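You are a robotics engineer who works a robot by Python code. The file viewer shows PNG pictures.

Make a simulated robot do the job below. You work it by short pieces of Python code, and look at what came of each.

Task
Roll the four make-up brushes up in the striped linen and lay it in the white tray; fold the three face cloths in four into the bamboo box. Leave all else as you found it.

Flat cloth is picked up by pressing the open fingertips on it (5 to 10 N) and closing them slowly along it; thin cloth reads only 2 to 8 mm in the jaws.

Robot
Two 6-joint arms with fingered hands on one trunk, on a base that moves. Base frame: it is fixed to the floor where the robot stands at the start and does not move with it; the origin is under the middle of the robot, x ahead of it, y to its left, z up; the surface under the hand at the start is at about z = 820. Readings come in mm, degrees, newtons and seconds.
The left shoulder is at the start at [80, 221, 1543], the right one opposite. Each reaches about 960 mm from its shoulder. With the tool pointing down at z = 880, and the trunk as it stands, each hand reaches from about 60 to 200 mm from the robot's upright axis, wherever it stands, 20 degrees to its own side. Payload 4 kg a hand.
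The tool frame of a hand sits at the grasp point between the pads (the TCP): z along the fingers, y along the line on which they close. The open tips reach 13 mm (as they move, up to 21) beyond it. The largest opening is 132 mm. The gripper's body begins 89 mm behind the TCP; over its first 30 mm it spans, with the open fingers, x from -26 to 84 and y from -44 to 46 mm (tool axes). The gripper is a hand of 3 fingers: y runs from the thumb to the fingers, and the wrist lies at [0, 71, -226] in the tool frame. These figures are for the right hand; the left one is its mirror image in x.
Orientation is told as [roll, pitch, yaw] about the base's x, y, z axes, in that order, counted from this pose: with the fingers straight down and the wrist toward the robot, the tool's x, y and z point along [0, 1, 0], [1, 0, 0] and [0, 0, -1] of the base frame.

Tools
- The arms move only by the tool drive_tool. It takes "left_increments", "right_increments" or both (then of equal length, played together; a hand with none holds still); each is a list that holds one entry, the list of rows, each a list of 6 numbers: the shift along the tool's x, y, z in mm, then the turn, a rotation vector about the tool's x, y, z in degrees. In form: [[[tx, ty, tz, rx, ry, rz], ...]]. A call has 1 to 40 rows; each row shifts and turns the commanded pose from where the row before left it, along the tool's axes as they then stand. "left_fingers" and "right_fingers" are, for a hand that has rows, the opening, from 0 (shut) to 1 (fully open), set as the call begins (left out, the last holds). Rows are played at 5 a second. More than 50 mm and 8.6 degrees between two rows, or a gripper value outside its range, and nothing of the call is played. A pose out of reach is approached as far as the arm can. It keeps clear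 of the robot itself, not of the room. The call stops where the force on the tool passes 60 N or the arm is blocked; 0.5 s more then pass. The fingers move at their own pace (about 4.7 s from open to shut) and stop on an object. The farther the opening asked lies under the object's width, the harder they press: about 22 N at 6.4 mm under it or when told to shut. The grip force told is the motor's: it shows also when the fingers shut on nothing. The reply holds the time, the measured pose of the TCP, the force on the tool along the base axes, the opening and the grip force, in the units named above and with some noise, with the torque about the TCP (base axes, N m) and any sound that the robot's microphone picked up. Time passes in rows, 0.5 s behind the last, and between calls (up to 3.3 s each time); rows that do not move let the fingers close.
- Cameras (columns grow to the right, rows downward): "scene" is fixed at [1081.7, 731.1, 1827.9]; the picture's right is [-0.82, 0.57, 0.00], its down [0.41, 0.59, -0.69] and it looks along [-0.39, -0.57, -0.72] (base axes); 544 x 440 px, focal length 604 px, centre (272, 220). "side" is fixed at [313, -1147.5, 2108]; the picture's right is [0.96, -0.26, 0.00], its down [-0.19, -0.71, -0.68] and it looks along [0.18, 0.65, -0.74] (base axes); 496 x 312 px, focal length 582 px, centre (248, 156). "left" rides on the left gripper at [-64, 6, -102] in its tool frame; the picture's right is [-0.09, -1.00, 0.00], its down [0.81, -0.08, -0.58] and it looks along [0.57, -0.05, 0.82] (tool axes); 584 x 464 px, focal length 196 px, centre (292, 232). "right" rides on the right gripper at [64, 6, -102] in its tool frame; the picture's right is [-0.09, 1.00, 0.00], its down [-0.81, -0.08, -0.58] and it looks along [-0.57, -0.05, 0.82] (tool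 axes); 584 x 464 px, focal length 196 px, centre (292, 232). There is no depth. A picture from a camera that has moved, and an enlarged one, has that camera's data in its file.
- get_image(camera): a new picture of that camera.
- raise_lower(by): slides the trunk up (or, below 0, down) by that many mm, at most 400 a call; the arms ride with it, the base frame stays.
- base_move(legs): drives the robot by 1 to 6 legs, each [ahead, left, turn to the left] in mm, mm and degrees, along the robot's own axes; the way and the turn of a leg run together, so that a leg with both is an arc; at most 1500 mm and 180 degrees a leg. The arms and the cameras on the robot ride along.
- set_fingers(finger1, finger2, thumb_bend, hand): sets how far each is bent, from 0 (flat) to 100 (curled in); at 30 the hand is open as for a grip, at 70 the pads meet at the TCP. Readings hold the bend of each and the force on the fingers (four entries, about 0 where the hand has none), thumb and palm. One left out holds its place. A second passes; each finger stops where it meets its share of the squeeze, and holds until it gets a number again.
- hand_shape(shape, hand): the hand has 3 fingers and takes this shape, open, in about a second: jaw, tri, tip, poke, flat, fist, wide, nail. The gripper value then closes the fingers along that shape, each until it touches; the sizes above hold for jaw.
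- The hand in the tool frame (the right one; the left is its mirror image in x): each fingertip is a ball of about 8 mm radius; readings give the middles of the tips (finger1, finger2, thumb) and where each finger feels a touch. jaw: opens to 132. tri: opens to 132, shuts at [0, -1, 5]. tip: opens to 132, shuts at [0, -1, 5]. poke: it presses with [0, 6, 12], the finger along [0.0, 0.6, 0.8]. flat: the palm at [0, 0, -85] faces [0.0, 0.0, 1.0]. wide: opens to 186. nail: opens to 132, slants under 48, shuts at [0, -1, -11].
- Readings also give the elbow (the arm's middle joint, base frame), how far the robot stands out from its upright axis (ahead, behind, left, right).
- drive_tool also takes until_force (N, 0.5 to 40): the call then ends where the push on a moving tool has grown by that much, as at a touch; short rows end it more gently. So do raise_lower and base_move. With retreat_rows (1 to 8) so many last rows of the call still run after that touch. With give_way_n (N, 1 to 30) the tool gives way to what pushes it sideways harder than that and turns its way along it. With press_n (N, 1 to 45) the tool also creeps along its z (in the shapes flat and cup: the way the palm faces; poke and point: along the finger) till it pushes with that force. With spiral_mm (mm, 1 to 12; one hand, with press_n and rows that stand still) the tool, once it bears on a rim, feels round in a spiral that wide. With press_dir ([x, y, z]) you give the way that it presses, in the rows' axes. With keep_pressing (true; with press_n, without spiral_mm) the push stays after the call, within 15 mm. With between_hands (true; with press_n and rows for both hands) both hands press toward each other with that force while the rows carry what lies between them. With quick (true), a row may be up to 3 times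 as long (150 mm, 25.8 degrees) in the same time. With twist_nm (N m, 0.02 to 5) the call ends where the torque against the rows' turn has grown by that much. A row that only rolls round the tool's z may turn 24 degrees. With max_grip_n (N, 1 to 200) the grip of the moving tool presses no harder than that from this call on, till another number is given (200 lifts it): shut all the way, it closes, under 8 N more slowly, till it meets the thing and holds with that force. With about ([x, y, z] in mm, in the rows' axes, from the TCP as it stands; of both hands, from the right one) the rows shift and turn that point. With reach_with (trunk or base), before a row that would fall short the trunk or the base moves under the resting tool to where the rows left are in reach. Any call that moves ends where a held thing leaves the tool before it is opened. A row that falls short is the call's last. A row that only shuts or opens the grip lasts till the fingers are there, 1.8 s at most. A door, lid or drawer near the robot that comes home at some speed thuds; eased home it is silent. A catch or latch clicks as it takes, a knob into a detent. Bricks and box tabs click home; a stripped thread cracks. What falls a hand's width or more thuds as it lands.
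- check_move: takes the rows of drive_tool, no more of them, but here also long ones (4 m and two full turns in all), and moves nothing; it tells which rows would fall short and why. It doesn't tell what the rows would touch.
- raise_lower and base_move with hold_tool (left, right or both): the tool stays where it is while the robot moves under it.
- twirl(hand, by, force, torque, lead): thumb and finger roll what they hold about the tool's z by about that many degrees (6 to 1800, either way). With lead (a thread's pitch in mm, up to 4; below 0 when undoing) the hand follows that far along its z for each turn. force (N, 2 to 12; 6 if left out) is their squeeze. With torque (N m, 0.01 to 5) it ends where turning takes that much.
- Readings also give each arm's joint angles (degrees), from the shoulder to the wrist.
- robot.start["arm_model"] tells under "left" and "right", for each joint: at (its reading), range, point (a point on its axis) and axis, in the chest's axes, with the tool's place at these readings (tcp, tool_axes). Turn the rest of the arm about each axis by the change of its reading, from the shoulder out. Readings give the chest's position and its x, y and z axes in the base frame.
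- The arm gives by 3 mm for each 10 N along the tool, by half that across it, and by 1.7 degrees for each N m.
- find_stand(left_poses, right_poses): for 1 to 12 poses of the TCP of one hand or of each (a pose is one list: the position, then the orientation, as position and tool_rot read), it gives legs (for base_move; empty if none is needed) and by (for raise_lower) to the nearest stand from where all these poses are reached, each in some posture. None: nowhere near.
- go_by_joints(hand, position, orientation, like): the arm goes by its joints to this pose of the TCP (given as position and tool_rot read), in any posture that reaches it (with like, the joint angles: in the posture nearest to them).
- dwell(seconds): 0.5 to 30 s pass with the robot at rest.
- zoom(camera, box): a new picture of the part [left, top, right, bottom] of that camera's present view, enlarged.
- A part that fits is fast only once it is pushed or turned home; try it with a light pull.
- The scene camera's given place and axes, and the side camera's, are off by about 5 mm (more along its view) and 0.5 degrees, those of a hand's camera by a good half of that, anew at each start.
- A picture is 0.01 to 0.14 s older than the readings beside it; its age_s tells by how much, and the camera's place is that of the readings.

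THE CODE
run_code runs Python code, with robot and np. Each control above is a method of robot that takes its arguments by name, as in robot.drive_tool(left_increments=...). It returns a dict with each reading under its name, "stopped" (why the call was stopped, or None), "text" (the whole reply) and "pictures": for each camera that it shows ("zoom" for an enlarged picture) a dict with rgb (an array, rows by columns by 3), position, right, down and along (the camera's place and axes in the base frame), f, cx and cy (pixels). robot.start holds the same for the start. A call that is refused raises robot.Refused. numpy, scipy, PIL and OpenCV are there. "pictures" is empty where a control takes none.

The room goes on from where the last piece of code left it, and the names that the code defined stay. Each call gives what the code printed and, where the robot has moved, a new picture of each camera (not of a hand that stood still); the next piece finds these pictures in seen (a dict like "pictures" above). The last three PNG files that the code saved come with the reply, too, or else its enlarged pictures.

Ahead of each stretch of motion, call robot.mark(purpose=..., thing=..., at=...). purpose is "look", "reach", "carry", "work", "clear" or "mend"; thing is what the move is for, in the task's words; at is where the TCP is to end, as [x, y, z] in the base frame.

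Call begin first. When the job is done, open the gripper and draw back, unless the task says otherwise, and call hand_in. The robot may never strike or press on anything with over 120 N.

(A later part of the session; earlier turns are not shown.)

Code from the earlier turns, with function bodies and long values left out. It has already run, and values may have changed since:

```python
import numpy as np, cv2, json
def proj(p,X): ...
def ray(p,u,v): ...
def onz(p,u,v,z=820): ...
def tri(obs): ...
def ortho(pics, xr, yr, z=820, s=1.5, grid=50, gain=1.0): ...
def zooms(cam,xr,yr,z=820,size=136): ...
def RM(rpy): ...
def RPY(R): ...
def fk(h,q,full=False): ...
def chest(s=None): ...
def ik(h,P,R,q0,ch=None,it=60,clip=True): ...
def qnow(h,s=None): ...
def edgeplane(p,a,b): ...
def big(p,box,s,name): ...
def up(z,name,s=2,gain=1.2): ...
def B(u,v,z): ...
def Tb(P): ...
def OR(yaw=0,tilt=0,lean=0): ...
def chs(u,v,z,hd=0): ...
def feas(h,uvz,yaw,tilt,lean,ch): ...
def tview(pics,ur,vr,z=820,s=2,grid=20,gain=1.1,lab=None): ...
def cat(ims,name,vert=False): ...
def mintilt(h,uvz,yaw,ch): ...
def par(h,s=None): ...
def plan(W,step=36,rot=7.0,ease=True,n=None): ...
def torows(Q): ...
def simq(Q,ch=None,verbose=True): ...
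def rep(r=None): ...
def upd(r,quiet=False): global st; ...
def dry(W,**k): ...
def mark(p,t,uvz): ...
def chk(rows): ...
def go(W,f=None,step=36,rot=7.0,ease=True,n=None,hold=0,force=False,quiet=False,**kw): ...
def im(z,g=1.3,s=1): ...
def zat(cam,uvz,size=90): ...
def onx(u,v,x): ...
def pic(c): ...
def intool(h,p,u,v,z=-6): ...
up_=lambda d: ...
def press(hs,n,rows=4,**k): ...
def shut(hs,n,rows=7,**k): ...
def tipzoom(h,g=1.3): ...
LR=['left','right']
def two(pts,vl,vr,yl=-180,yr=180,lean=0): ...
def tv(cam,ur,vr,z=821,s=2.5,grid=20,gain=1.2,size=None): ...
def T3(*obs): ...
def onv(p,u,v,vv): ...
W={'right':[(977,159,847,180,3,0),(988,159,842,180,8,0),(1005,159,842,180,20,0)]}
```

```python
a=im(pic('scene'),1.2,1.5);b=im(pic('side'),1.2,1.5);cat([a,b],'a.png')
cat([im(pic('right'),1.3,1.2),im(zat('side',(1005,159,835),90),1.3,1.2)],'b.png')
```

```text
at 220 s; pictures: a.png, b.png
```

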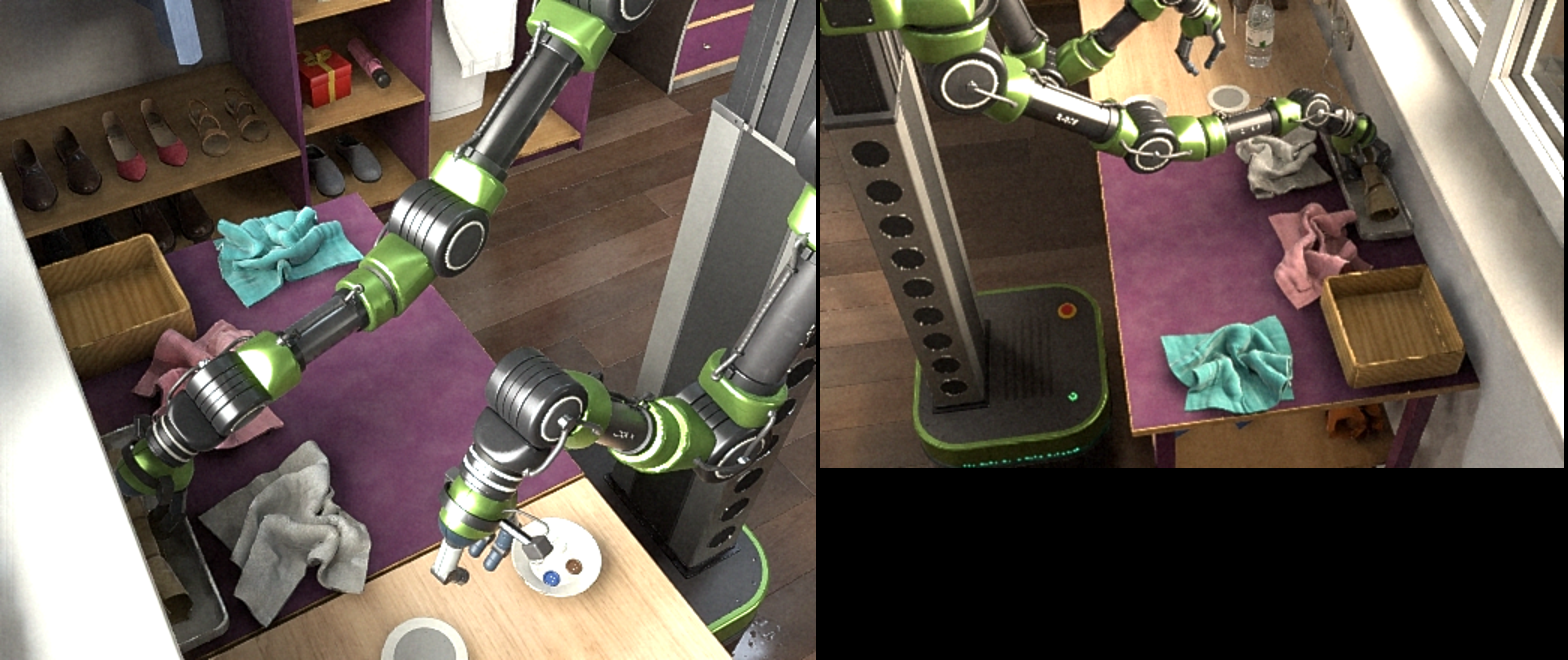

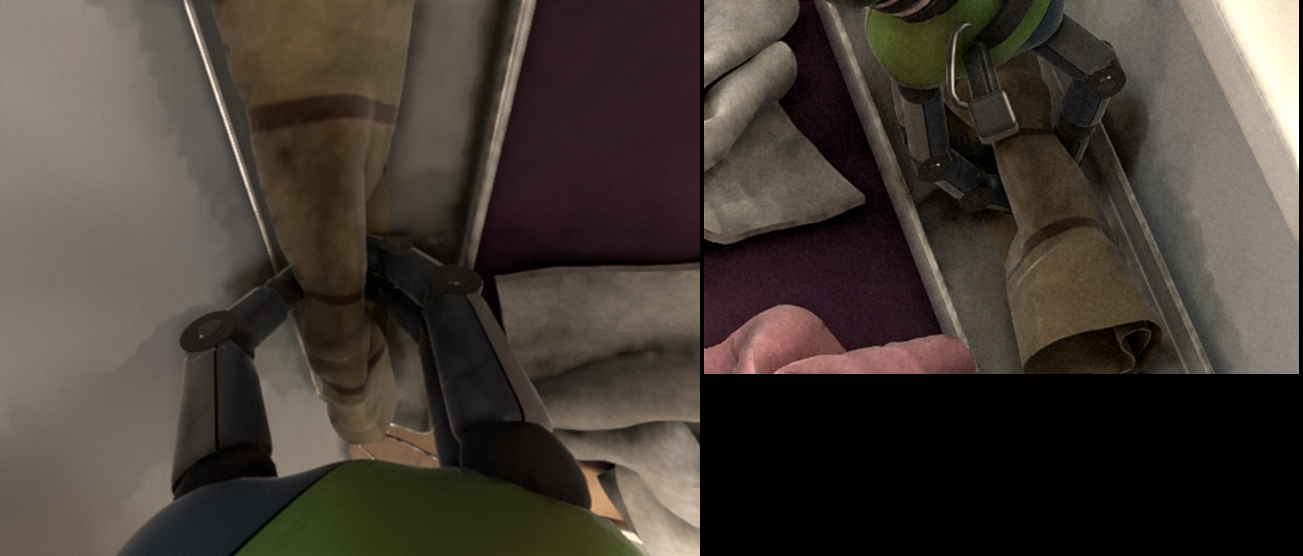

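```python
mark('clear','striped linen roll in the white tray',(1004,159,851))
r=go({'right':[(1004,159,851,179.8,20,0)]},f={'right':52},n=7,ease=False,max_grip_n=200)
print(r['text'][:900])
cat([im(pic('right'),1.3,1.2),im(zat('side',(1005,159,835),90),1.3,1.2)],'b.png')
```

```text
t 222.4 stopped: None | chest [ 182.  213. 1330.]
  left [ 697.9  439.8  945.  -164.8   -0.     0.1] F [-0.7, 0.6, -0.4] w 16.2 g 0.0 ff [0.0, 0.1, 0.0, 0.0, 0.0] q [-2.0, 9.0, 125.0, -11.0, -94.0, -168.0]
  right [1004.5  159.3  852.3  179.9   19.9    0.1] F [0.1, -1.7, 2.4] w 54.7 g 0.0 ff [0.0, 0.0, 0.1, 0.1, 0.1] q [-16.0, 43.0, 48.0, -25.0, -34.0, -151.0]
time: 222.4
left_position: [742.0, 360.6, 945.0]
left_tool_rot: [-0.1, 0.0, -171.1]
left_force: [-0.7, 0.6, -0.4]
left_ft_torque: [-0.08, -0.12, -0.04]
left_gripper_width: 16.2
left_finger_force: 0.0
left_shape: jaw
left_bend: [65.0, 65.0, 65.0]
left_finger forces: [0.0, 0.1, 0.0, 0.0, 0.0, 0.0]
left_fingertips: [[-11.7, 16.1, 4.8], [11.9, 16.6, 4.9], [0.2, -17.9, 3.3]]
left_joint angles: [-1.7, 8.6, 0.0, 124.9, -11.1, -94.5, -167.6]
left_elbow: [398.0, 389.0, 964.0]
right_position: [1015.9, 48.1, 852.3]
right_tool_rot: [-0.1, 19.9, 173.6]
right_force: [0.1, -1.7, 2.4]
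right_ft_torque: [0.26, 0.18, 0.14]
right_gripper_width: 54.7
right_finger_force: 0.0
right_shape: jaw
right_bend: [53.0, 52.0, 54.0]
right_finger forces: [0.0, 0.0, 0.1, 0.1, 0.1, 0.1]
right_fingertips: [[12.3, 36.1, 5.3], [-12.2, 37.3, 4.4], [0.1, -34.7, 4.2]]
right_joint angles: [-15.8, 42.6, 0.0, 47.5, -25.0, -33.5, -1
at 222 s; pictures: scene, right, side, b.png
```

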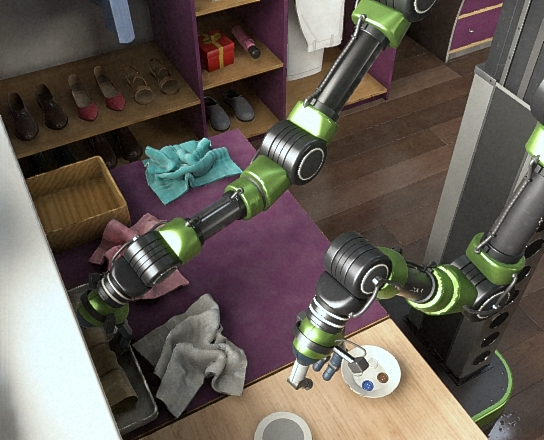

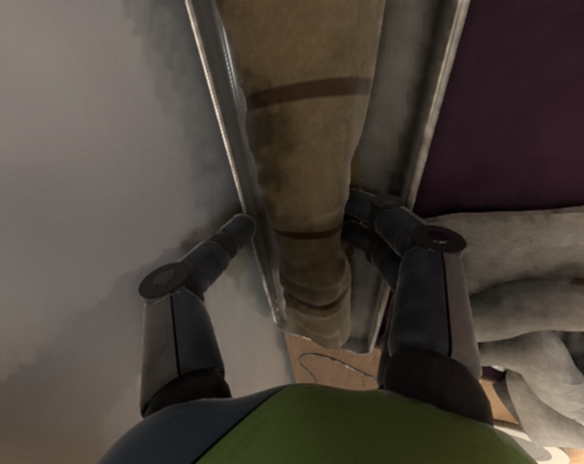

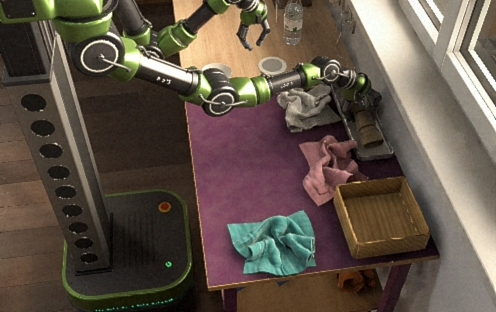

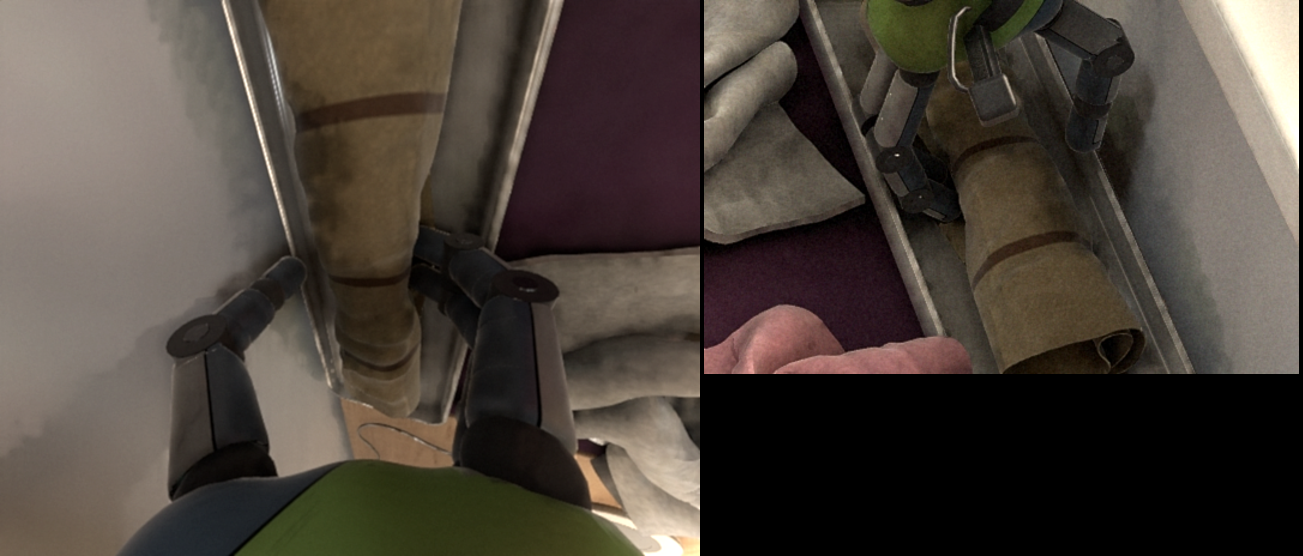

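```python
cat([tv('scene',(720,980),(80,380),z=826,s=2.6,gain=1.5),tv('side',(720,980),(80,380),z=826,s=2.6,gain=1.5)],'a.png')
cat([im(zat('scene',(840,240,830),150),1.5,1.6),im(zat('side',(840,240,830),90),1.5,1.6)],'b.png')
im(pic('left'),1.3,1.5).save('c.png')
```

```text
at 222 s; pictures: a.png, b.png, c.png
```

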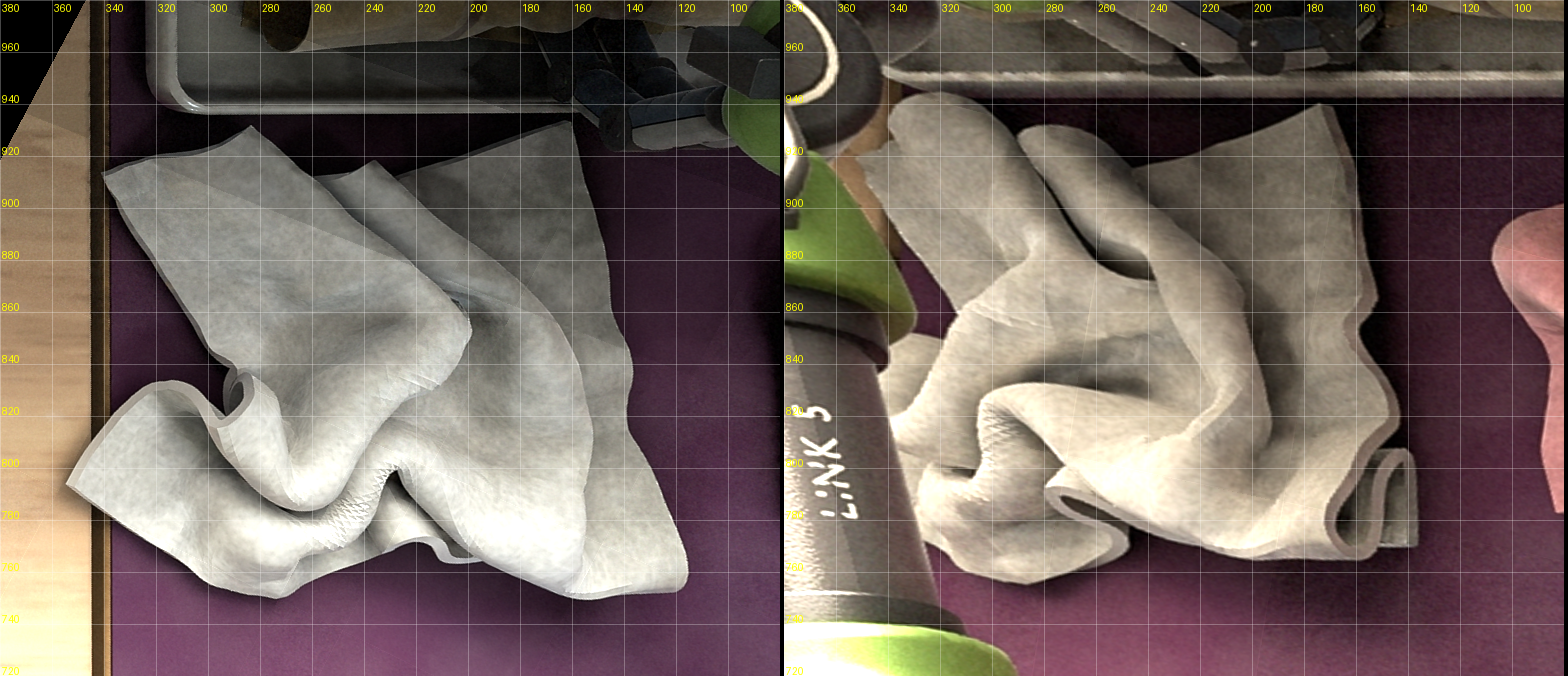

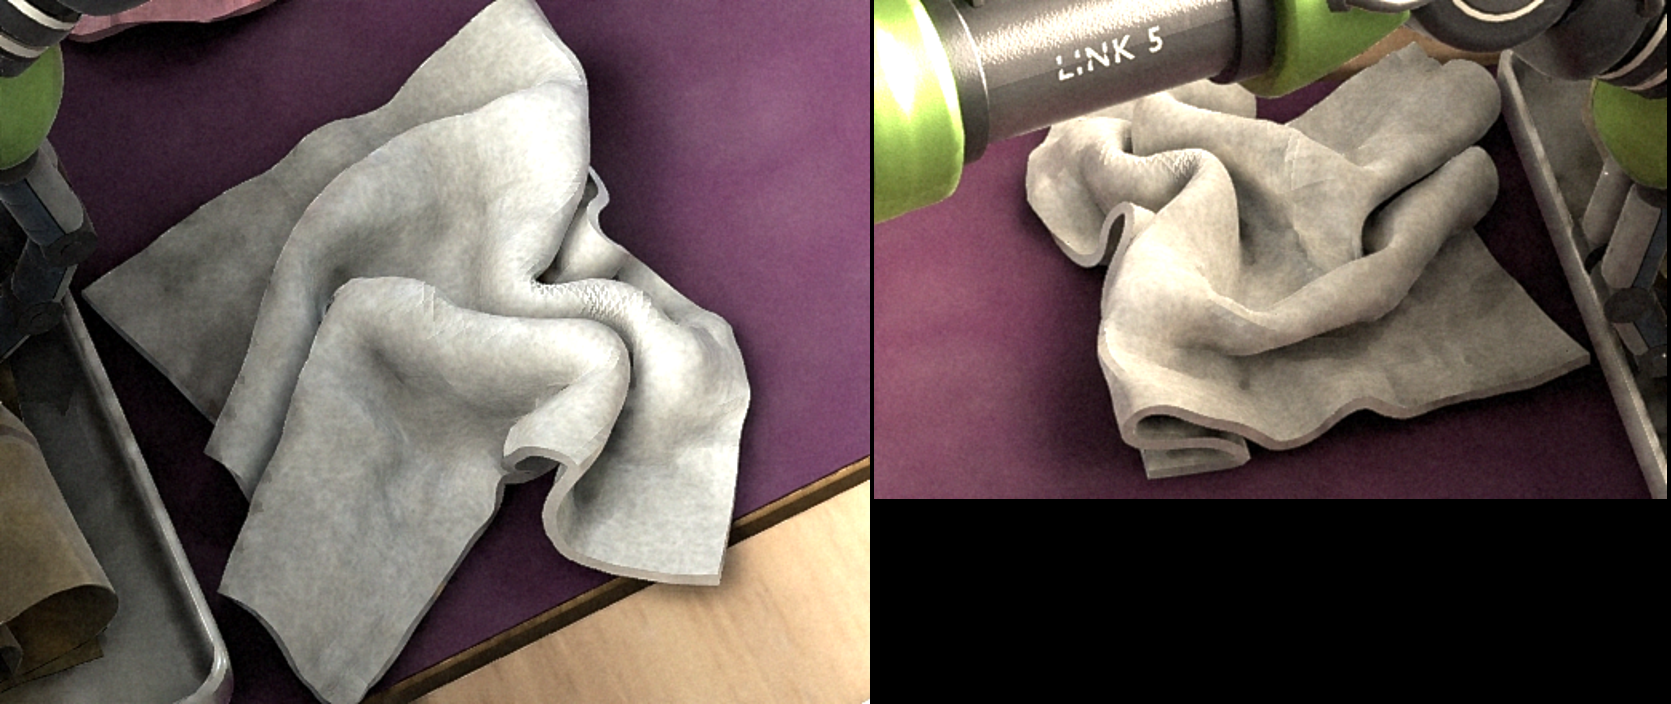

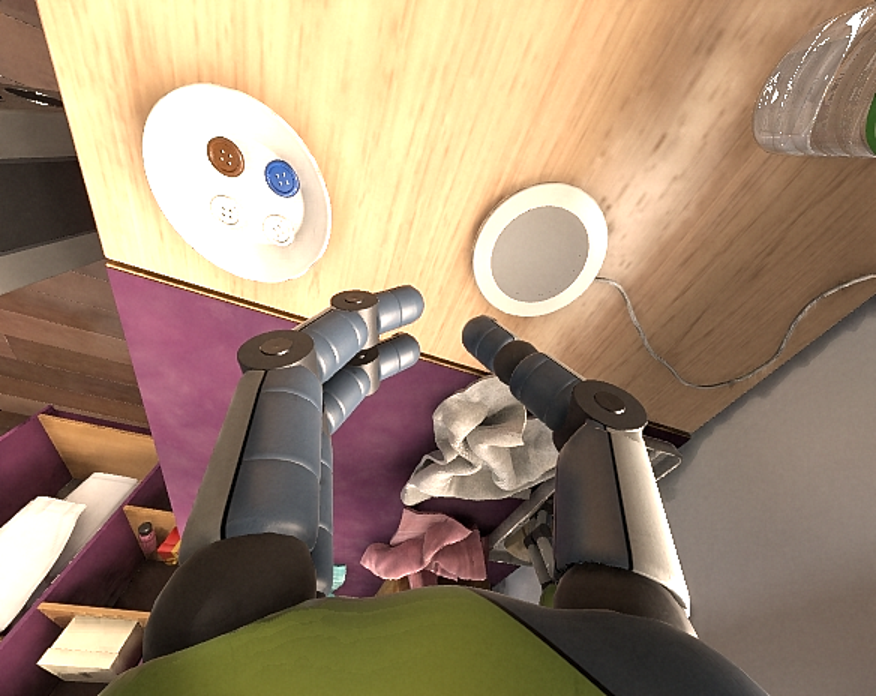

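```python
W={'right':[(999,159,870,180,19,0),(978,162,900,181,13,1),(903,178,890,185,0,4)],
   'left':[(725,425,945,-164,0,0),(790,380,935,-161,0,-2),(892,306,892,-155,0,-4)]}
Q,rows=plan(W,step=26)
simq(Q);print(chk(rows))
```

```text
right 11 rows; margins [ 91.  81.  45. 140.  49.   5.] err 0.0 end [ -16.   38.   68.   -4.  -66. -167.] maxstep 4.0
left 11 rows; margins [ 93.  76.  25. 143.  21.   5.] err 0.0 end [ -14.   36.   72.  -21.  -76. -141.] maxstep 6.0
every row is in reach
left fingertips at the last pose, as now bent (base frame): [[901.0, 213.0, 886.0], [909.0, 190.0, 888.0], [937.0, 212.0, 887.0]]
right fingertips at the last pose, as now bent (base frame): [[880.0, 66.0, 882.0], [879.0, 90.0, 884.0], [952.0, 77.0, 885.0]]
at 222 s; pictures: scene, side
```

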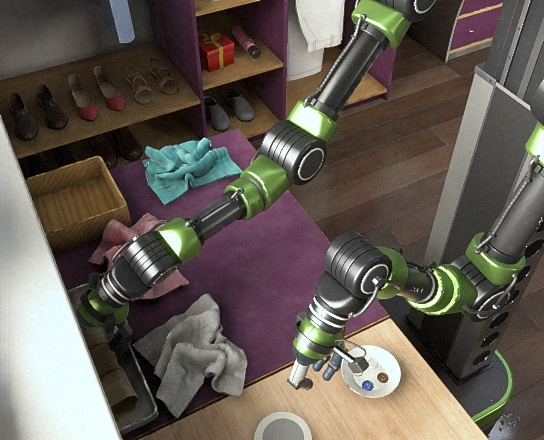

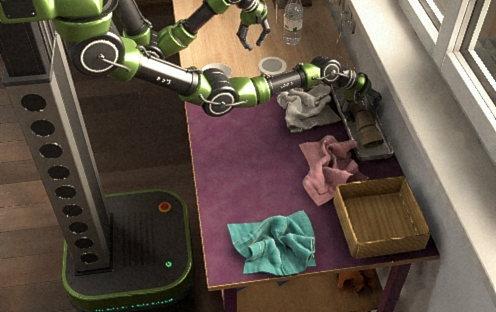

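```python
mark('reach','grey face cloth, far corners',(903,178,890))
r=go(W,f={'left':30},step=26)
cat([im(pic('left'),1.4,1.3),im(pic('right'),1.6,1.3)],'a.png')
cat([tv('left',(840,960),(240,380),z=825,s=5,gain=1.5),tv('right',(840,960),(120,260),z=824,s=5,gain=1.8)],'b.png')
cat([im(zat('side',(1005,120,835),100),1.6,1.5),im(zat('scene',(1000,230,835),130),1.8,1.3)],'c.png')
```

```text
t 225.7 stopped: None | chest [ 183.  213. 1330.]
  left [ 892.2  306.   891.2 -154.9    0.1   -3.9] F [-0.9, 1.4, -0.2] w 29.2 g 0.1 ff [0.0, 0.0, 0.0, 0.0, 0.0] q [-14.0, 35.0, 74.0, -21.0, -77.0, -141.0]
  right [902.7 177.1 888.4 185.    0.3   3.9] F [1.0, 0.1, 0.7] w 52.6 g 0.1 ff [0.1, 0.0, 0.0, 0.0, 0.1] q [-16.0, 37.0, 70.0, -5.0, -66.0, -167.0]
at 226 s; pictures: scene, right, left, side, a.png, b.png, c.png
```

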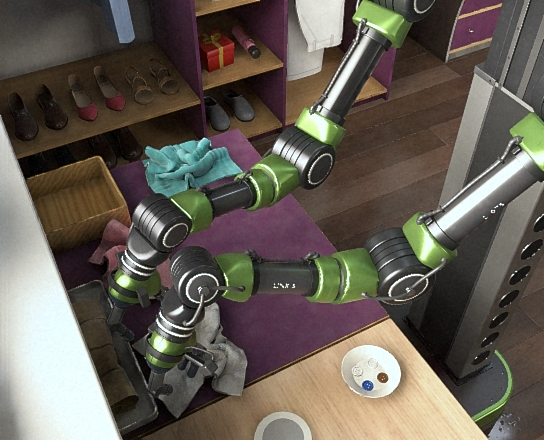

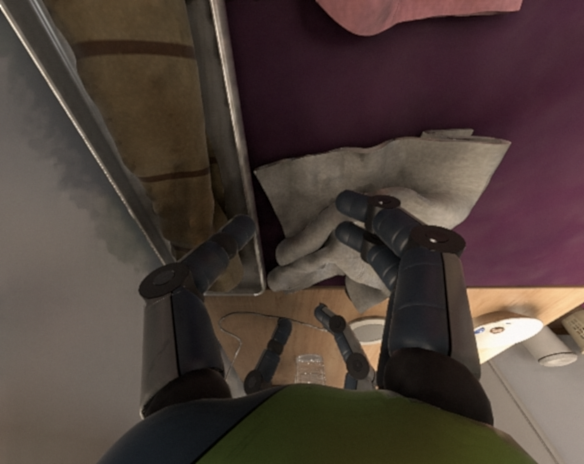

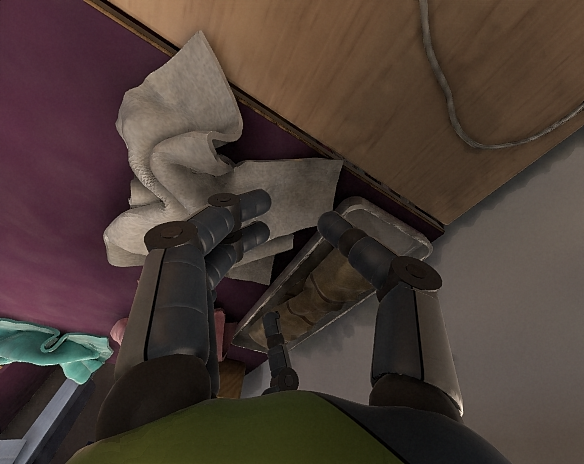

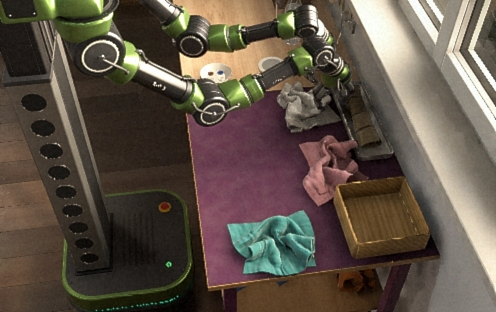

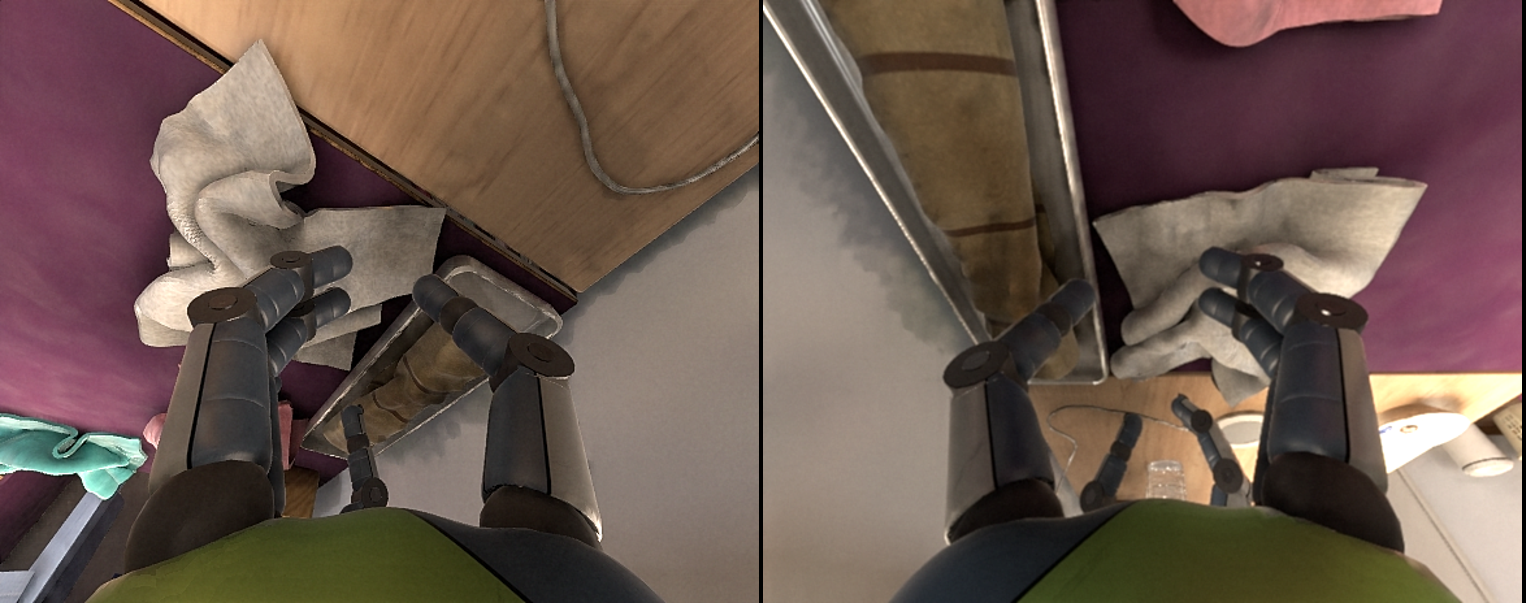

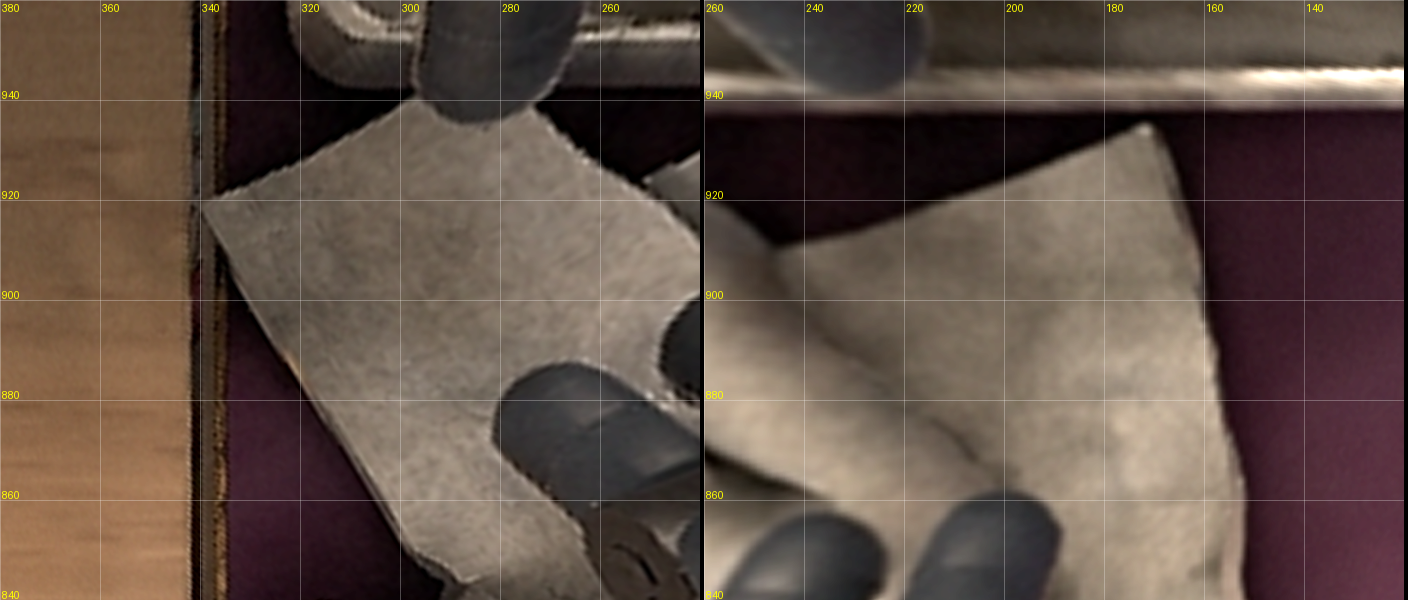

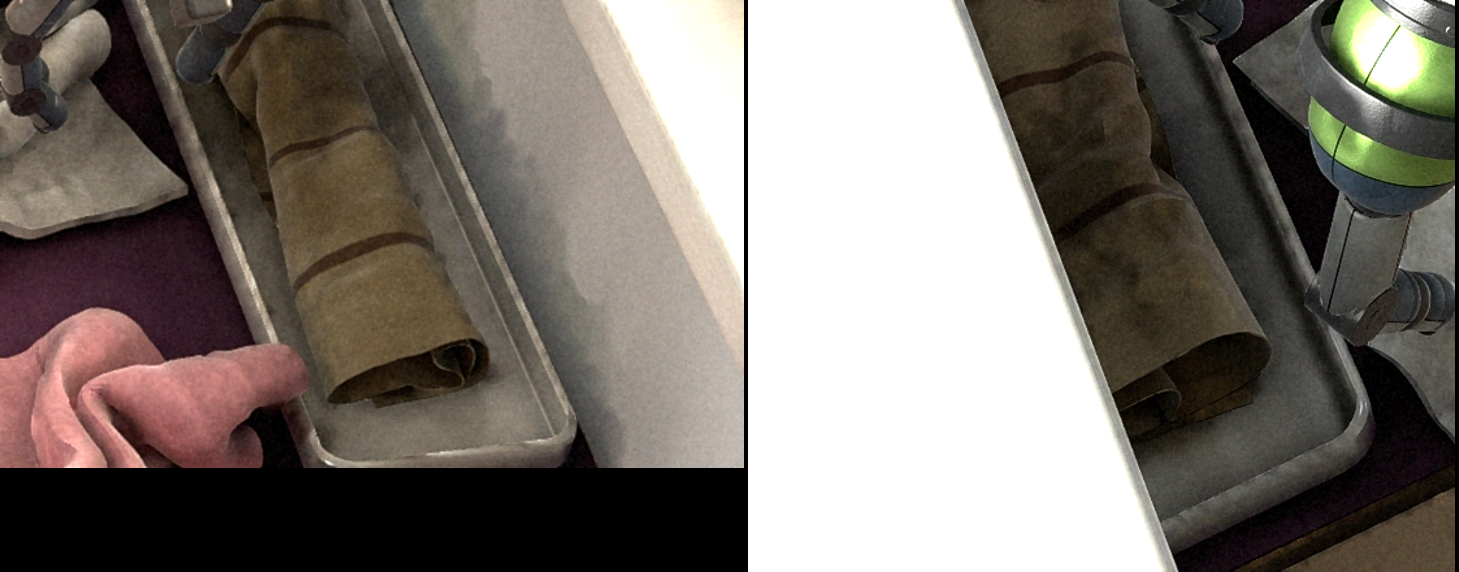

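```python
mark('reach','grey face cloth, far corners',(900,178,838))
r=go({'right':[(900,178,839,185,0,3.5)],'left':[(899.5,309,839,-153.5,0,-3.5)]},f={'right':30},step=14)
press(LR,7,rows=2)
cat([tipzoom('left'),tipzoom('right')],'a.png')
```

```text
t 227.1 stopped: None | chest [ 183.  213. 1330.]
  left [ 899.5  309.6  839.5 -153.7    0.    -3.7] F [-0.7, 0.8, 0.8] w 29.2 g 0.1 ff [0.1, 0.1, 0.1, 0.0, 0.0] q [-14.0, 35.0, 65.0, -23.0, -69.0, -136.0]
  right [900.  178.6 839.5 185.   -0.    3.5] F [0.7, -0.1, 0.8] w 29.2 g 0.1 ff [0.0, 0.0, 0.0, 0.0, 0.1] q [-17.0, 36.0, 64.0, -6.0, -59.0, -166.0]
t 228.3 stopped: None | chest [ 182.  213. 1330.]
  left [ 899.3  309.5  837.3 -153.7    0.2   -3.7] F [-0.4, 0.5, 4.8] w 29.5 g 0.2 ff [0.0, 0.1, 0.1, 0.0, 0.0] q [-14.0, 35.0, 65.0, -23.0, -69.0, -136.0]
  right [899.6 178.5 837.2 185.   -0.    3.5] F [1.1, 0.5, 4.1] w 29.9 g 0.0 ff [0.0, 0.0, 0.1, 0.0, 0.0] q [-17.0, 36.0, 64.0, -6.0, -59.0, -166.0]
at 228 s; pictures: scene, right, left, side, a.png
```

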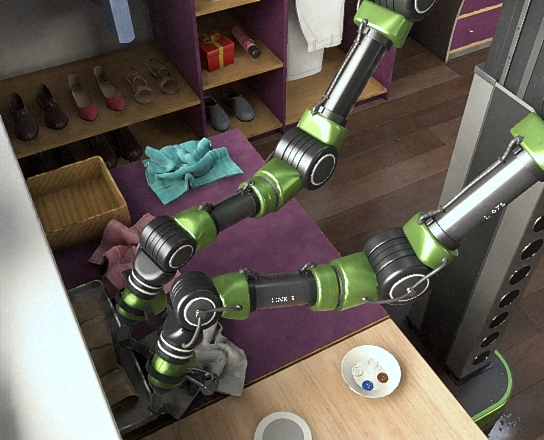

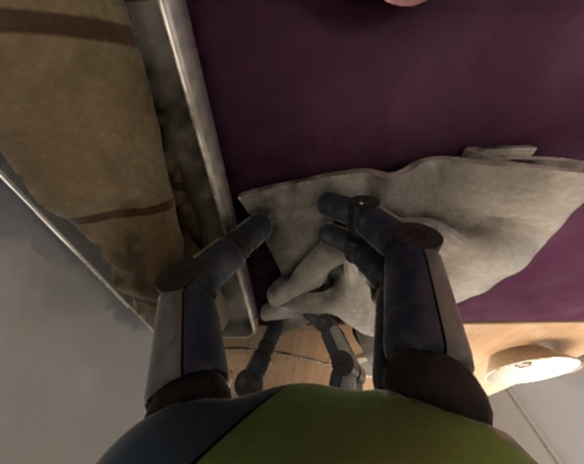

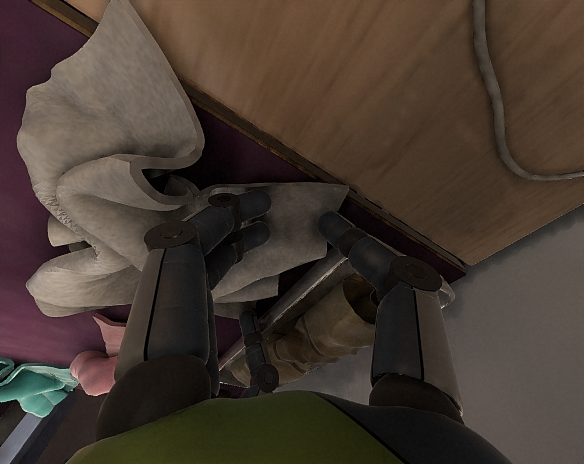

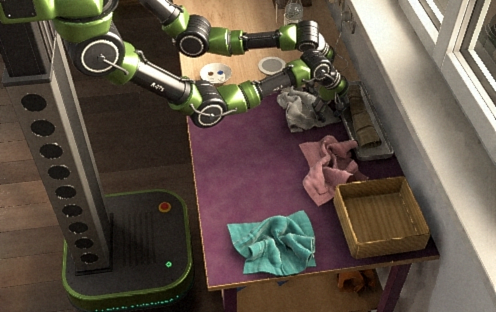

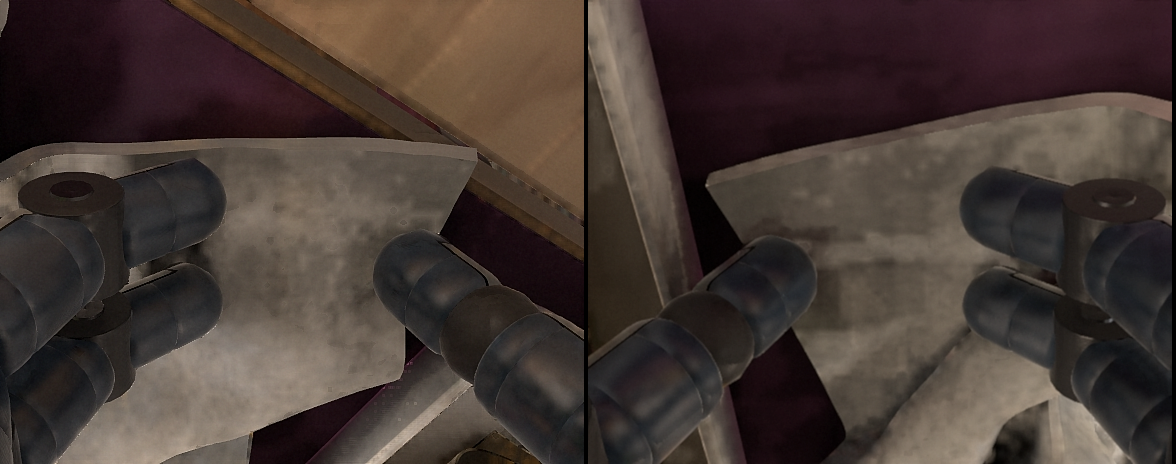

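```python
shut(LR,7,rows=6)
cat([tipzoom('left'),tipzoom('right')],'a.png')
```

```text
t 231.2 stopped: None | chest [ 181.  213. 1330.]
  left [ 899.7  309.2  836.5 -153.6    0.2   -3.6] F [-2.2, 0.9, 7.0] w 1.4 g 22.0 ff [0.0, 0.0, 0.0, 0.0, 0.1] q [-14.0, 35.0, 64.0, -23.0, -68.0, -136.0]
  right [900.4 178.5 836.  185.    0.1   3.5] F [-0.2, 0.7, 6.1] w 0.7 g 22.0 ff [0.1, 0.0, 0.0, 0.0, 0.1] q [-17.0, 36.0, 63.0, -6.0, -58.0, -166.0]
at 231 s; pictures: scene, right, left, side, a.png
```

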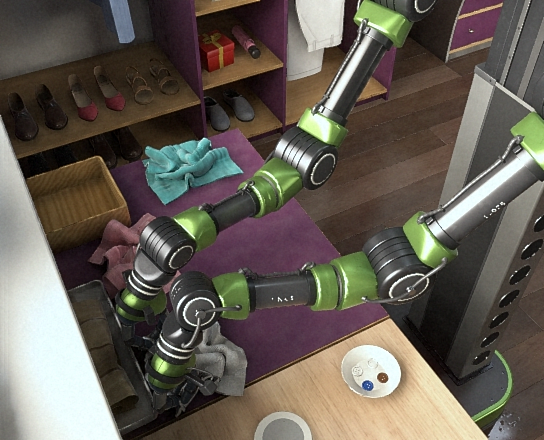

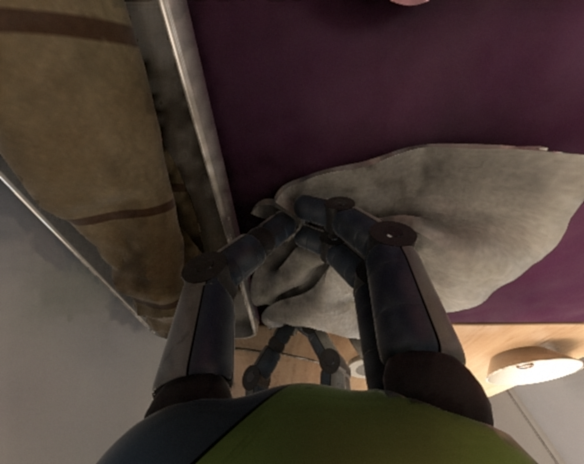

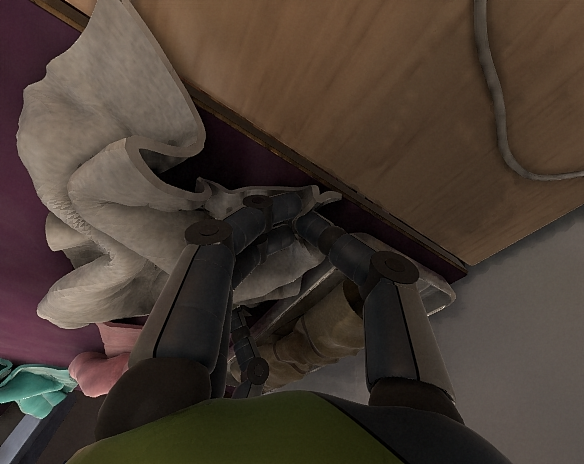

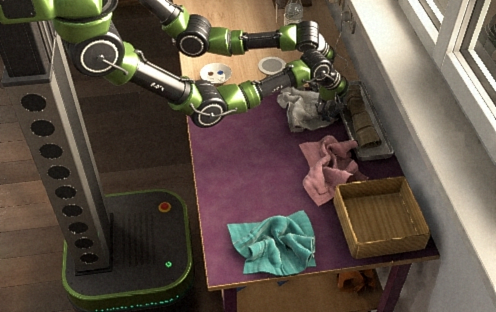

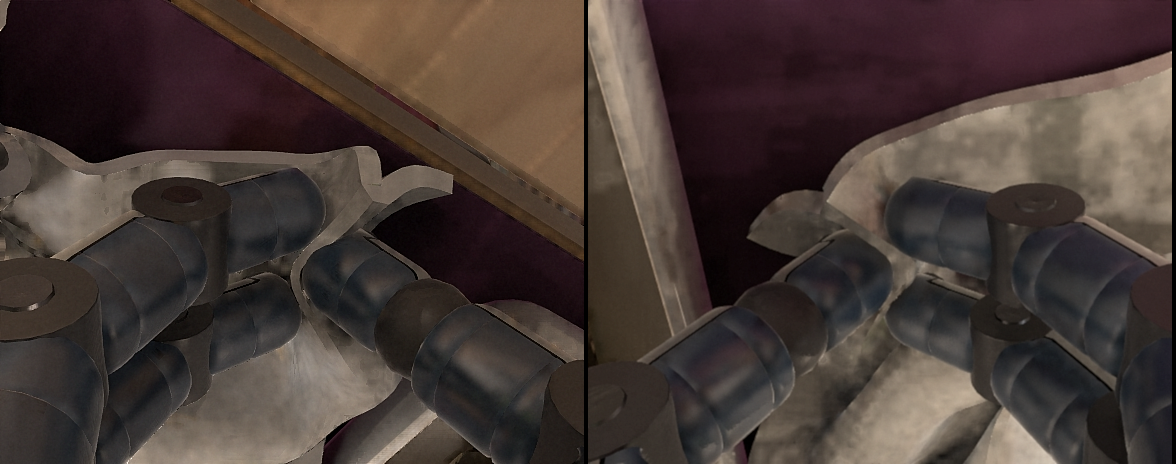

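```python
W={'left':[(897,312,865,-157,0,-3),(850,322,912,-168,0,-1),(765,326,930,-178,0,0)],
   'right':[(897,170,865,183,0,3),(850,135,912,176,0,1),(765,104,930,171,0,0)]}
Q,rows=plan(W,step=26)
if simq(Q):
    mark('work','grey face cloth: lift and spread',(765,104,1145))
    r=go(W,step=26)
    upd(robot.raise_lower(by=215))
    cat([im(pic('left'),1.3,1.3),im(pic('right'),1.3,1.3)],'a.png')
    cat([im(zat('scene',(765,216,1000),270),1.3,1.5),im(zat('side',(765,216,1000),200),1.3,1.5)],'b.png')
```

```text
left 9 rows; margins [ 93.  84.  39. 141.  28.   5.] err 0.0 end [ -14.   18.  108.  -10.  -87. -167.] maxstep 7.0
right 9 rows; margins [ 91.  85.  40. 148.  27.   6.] err 0.0 end [ -16.   19.  107.  -16.  -88. -160.] maxstep 7.0
t 233.6 stopped: None | chest [ 182.  213. 1330.]
  left [ 765.3  325.7  926.5 -178.    -0.3    0.1] F [-0.1, -1.1, -0.5] w 1.1 g 22.5 ff [0.0, 0.0, 0.1, 0.0, 0.0] q [-14.0, 17.0, 109.0, -10.0, -88.0, -167.0]
  right [764.5 104.1 926.7 171.   -0.3   0.1] F [1.0, 1.7, -0.2] w 0.4 g 21.7 ff [0.1, 0.1, 0.0, 0.1, 0.0] q [-16.0, 18.0, 108.0, -16.0, -89.0, -160.0]
t 236.7 stopped: None | chest [ 182.  213. 1542.]
  left [ 764.8  326.1 1140.6 -178.    -0.4    0.1] F [-0.4, -0.8, -0.9] w 1.1 g 22.8 ff [0.0, 0.0, 0.0, 0.1, 0.0] q [-14.0, 18.0, 109.0, -10.0, -88.0, -167.0]
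  right [ 764.3  104.4 1140.9  171.    -0.3    0.1] F [0.7, 1.5, 0.3] w 0.4 g 22.3 ff [0.0, 0.0, 0.0, 0.0, 0.0] q [-16.0, 18.0, 108.0, -16.0, -89.0, -160.0]
at 239 s; pictures: scene, right, left, side, a.png, b.png
```

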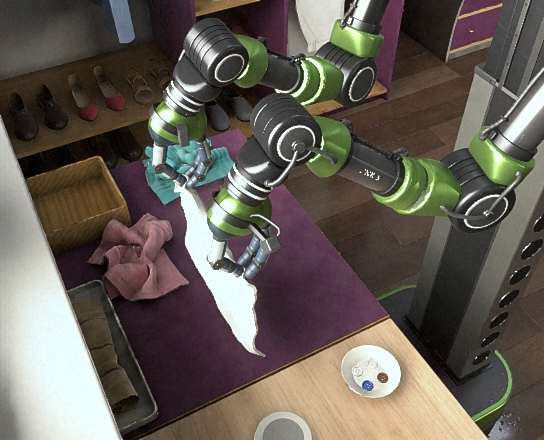

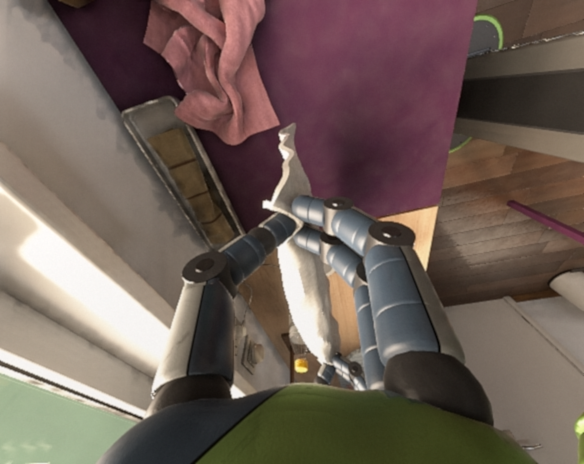

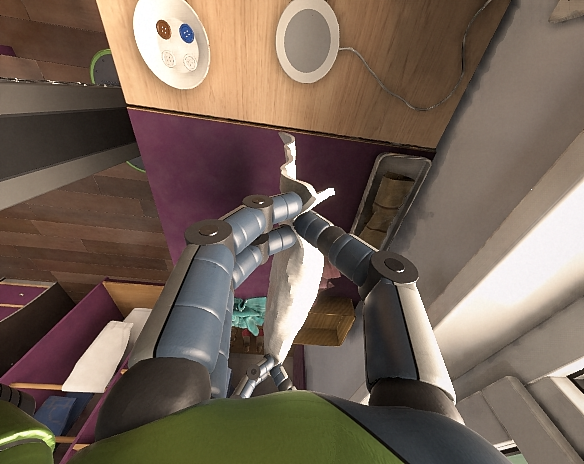

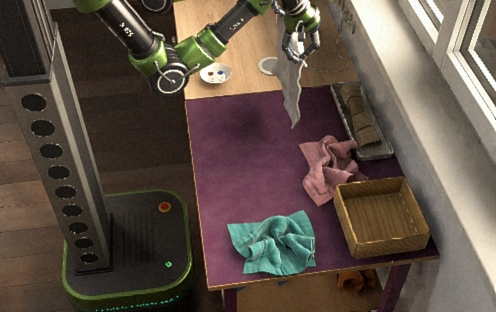

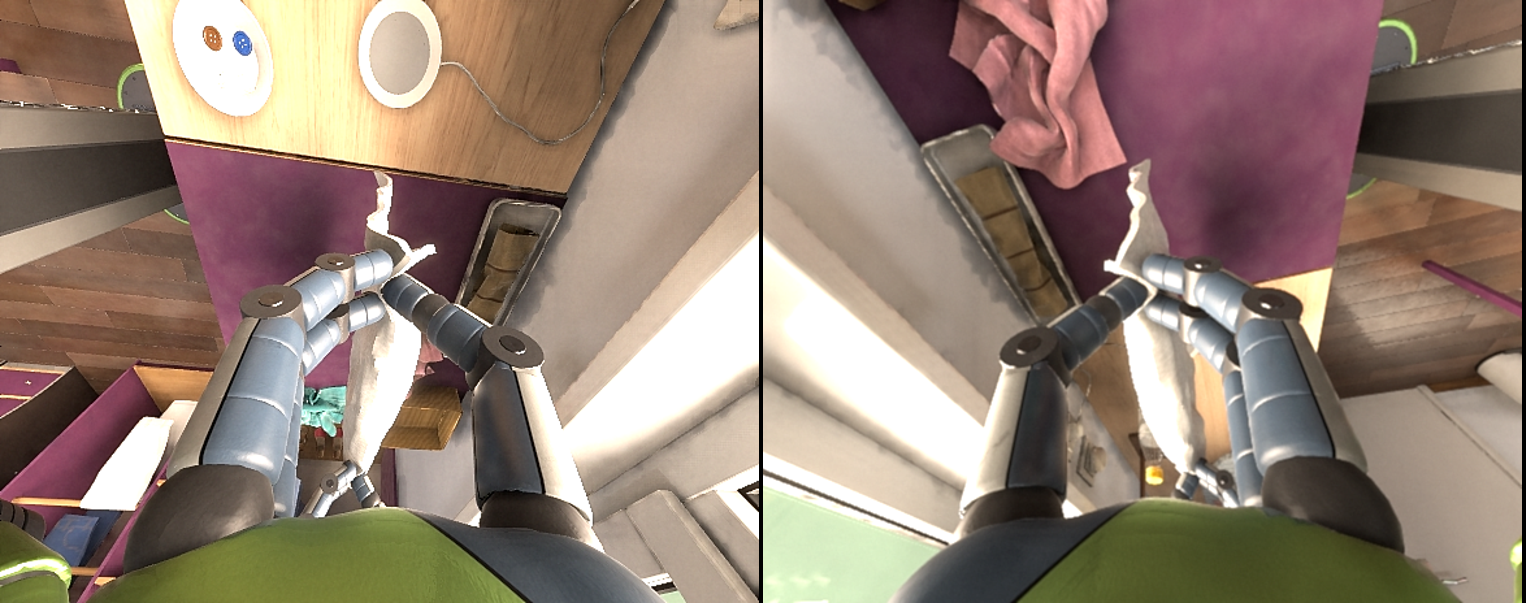

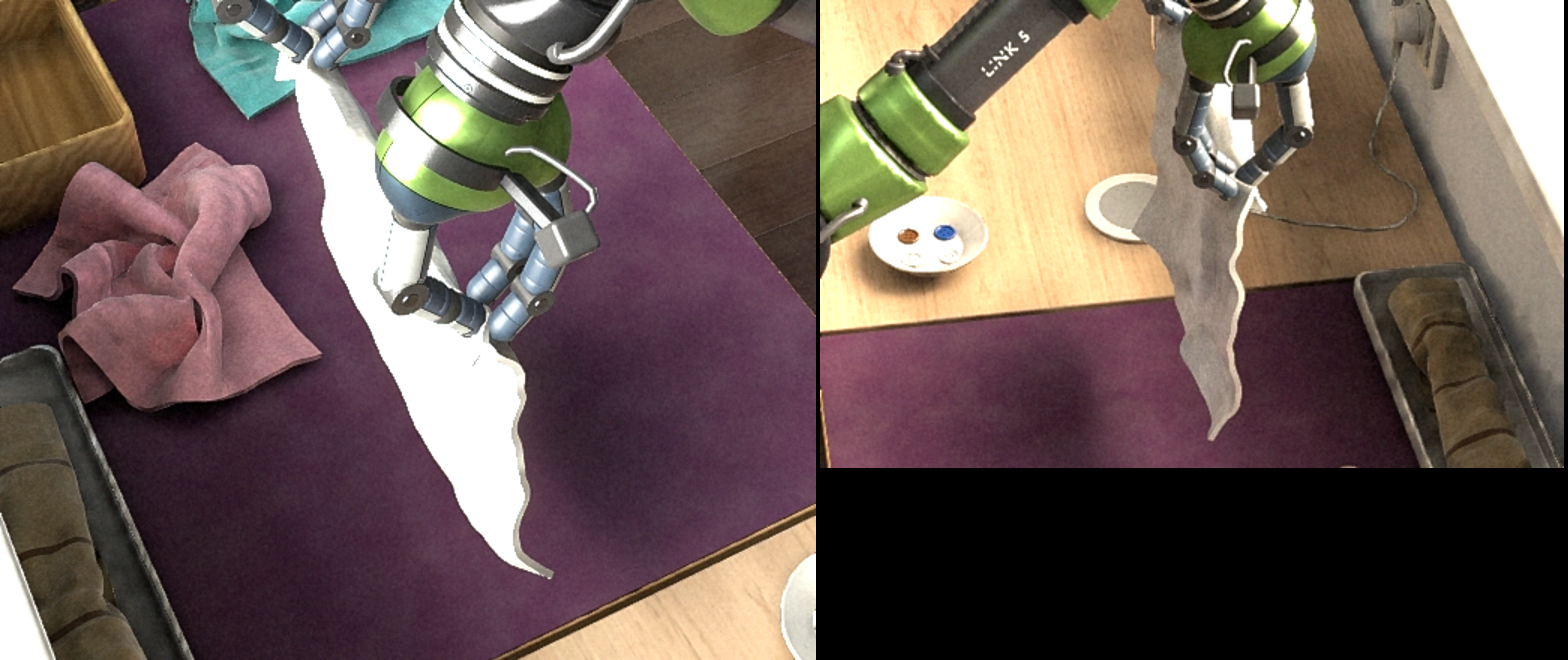

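```python
zs=zat('scene',(765,216,1000),270);zd=zat('side',(765,216,1000),200);pl=pic('left');pr=pic('right')
X1,e1=tri([(zs,551/1.5,575/1.5),(pl,378/1.3,172/1.3)]);X2,e2=tri([(zd,392/1.5,439/1.5),(pr,384/1.3,160/1.3)])
print(Tb(X1).round(0),e1,Tb(X2).round(0),e2,np.linalg.norm(X1-X2))
cat([im(zat('scene',(765,216,1080),200),0.6,1.5),im(robot.zoom(camera='left',box=[220,110,400,380])['pictures']['zoom'],0.8,1.3),im(robot.zoom(camera='right',box=[220,110,400,380])['pictures']['zoom'],0.8,1.3)],'a.png')
```

```text
[753. 350. 924.] [8.857586788454633, 8.857586788454599] [754.  78. 907.] [2.831862430300065, 2.831862430299947] 272.5833229914568
at 239 s; pictures: none, as the robot has not moved
```

```python
zl=robot.zoom(camera='left',box=[230,100,350,195])['pictures']['zoom'];zr=robot.zoom(camera='right',box=[230,100,350,195])['pictures']['zoom']
cat([im(zl,0.9,1.2),im(zr,0.9,1.2)],'d1.png')
zs=zat('scene',(765,216,1000),270);zd=zat('side',(765,216,1000),200)
cat([im(zs,0.8,1.5),im(zd,1.1,1.5)],'d2.png')
import os;print(os.getcwd())
```

```text
/workdir/runs/start0
at 239 s; pictures: d1.png, d2.png
```

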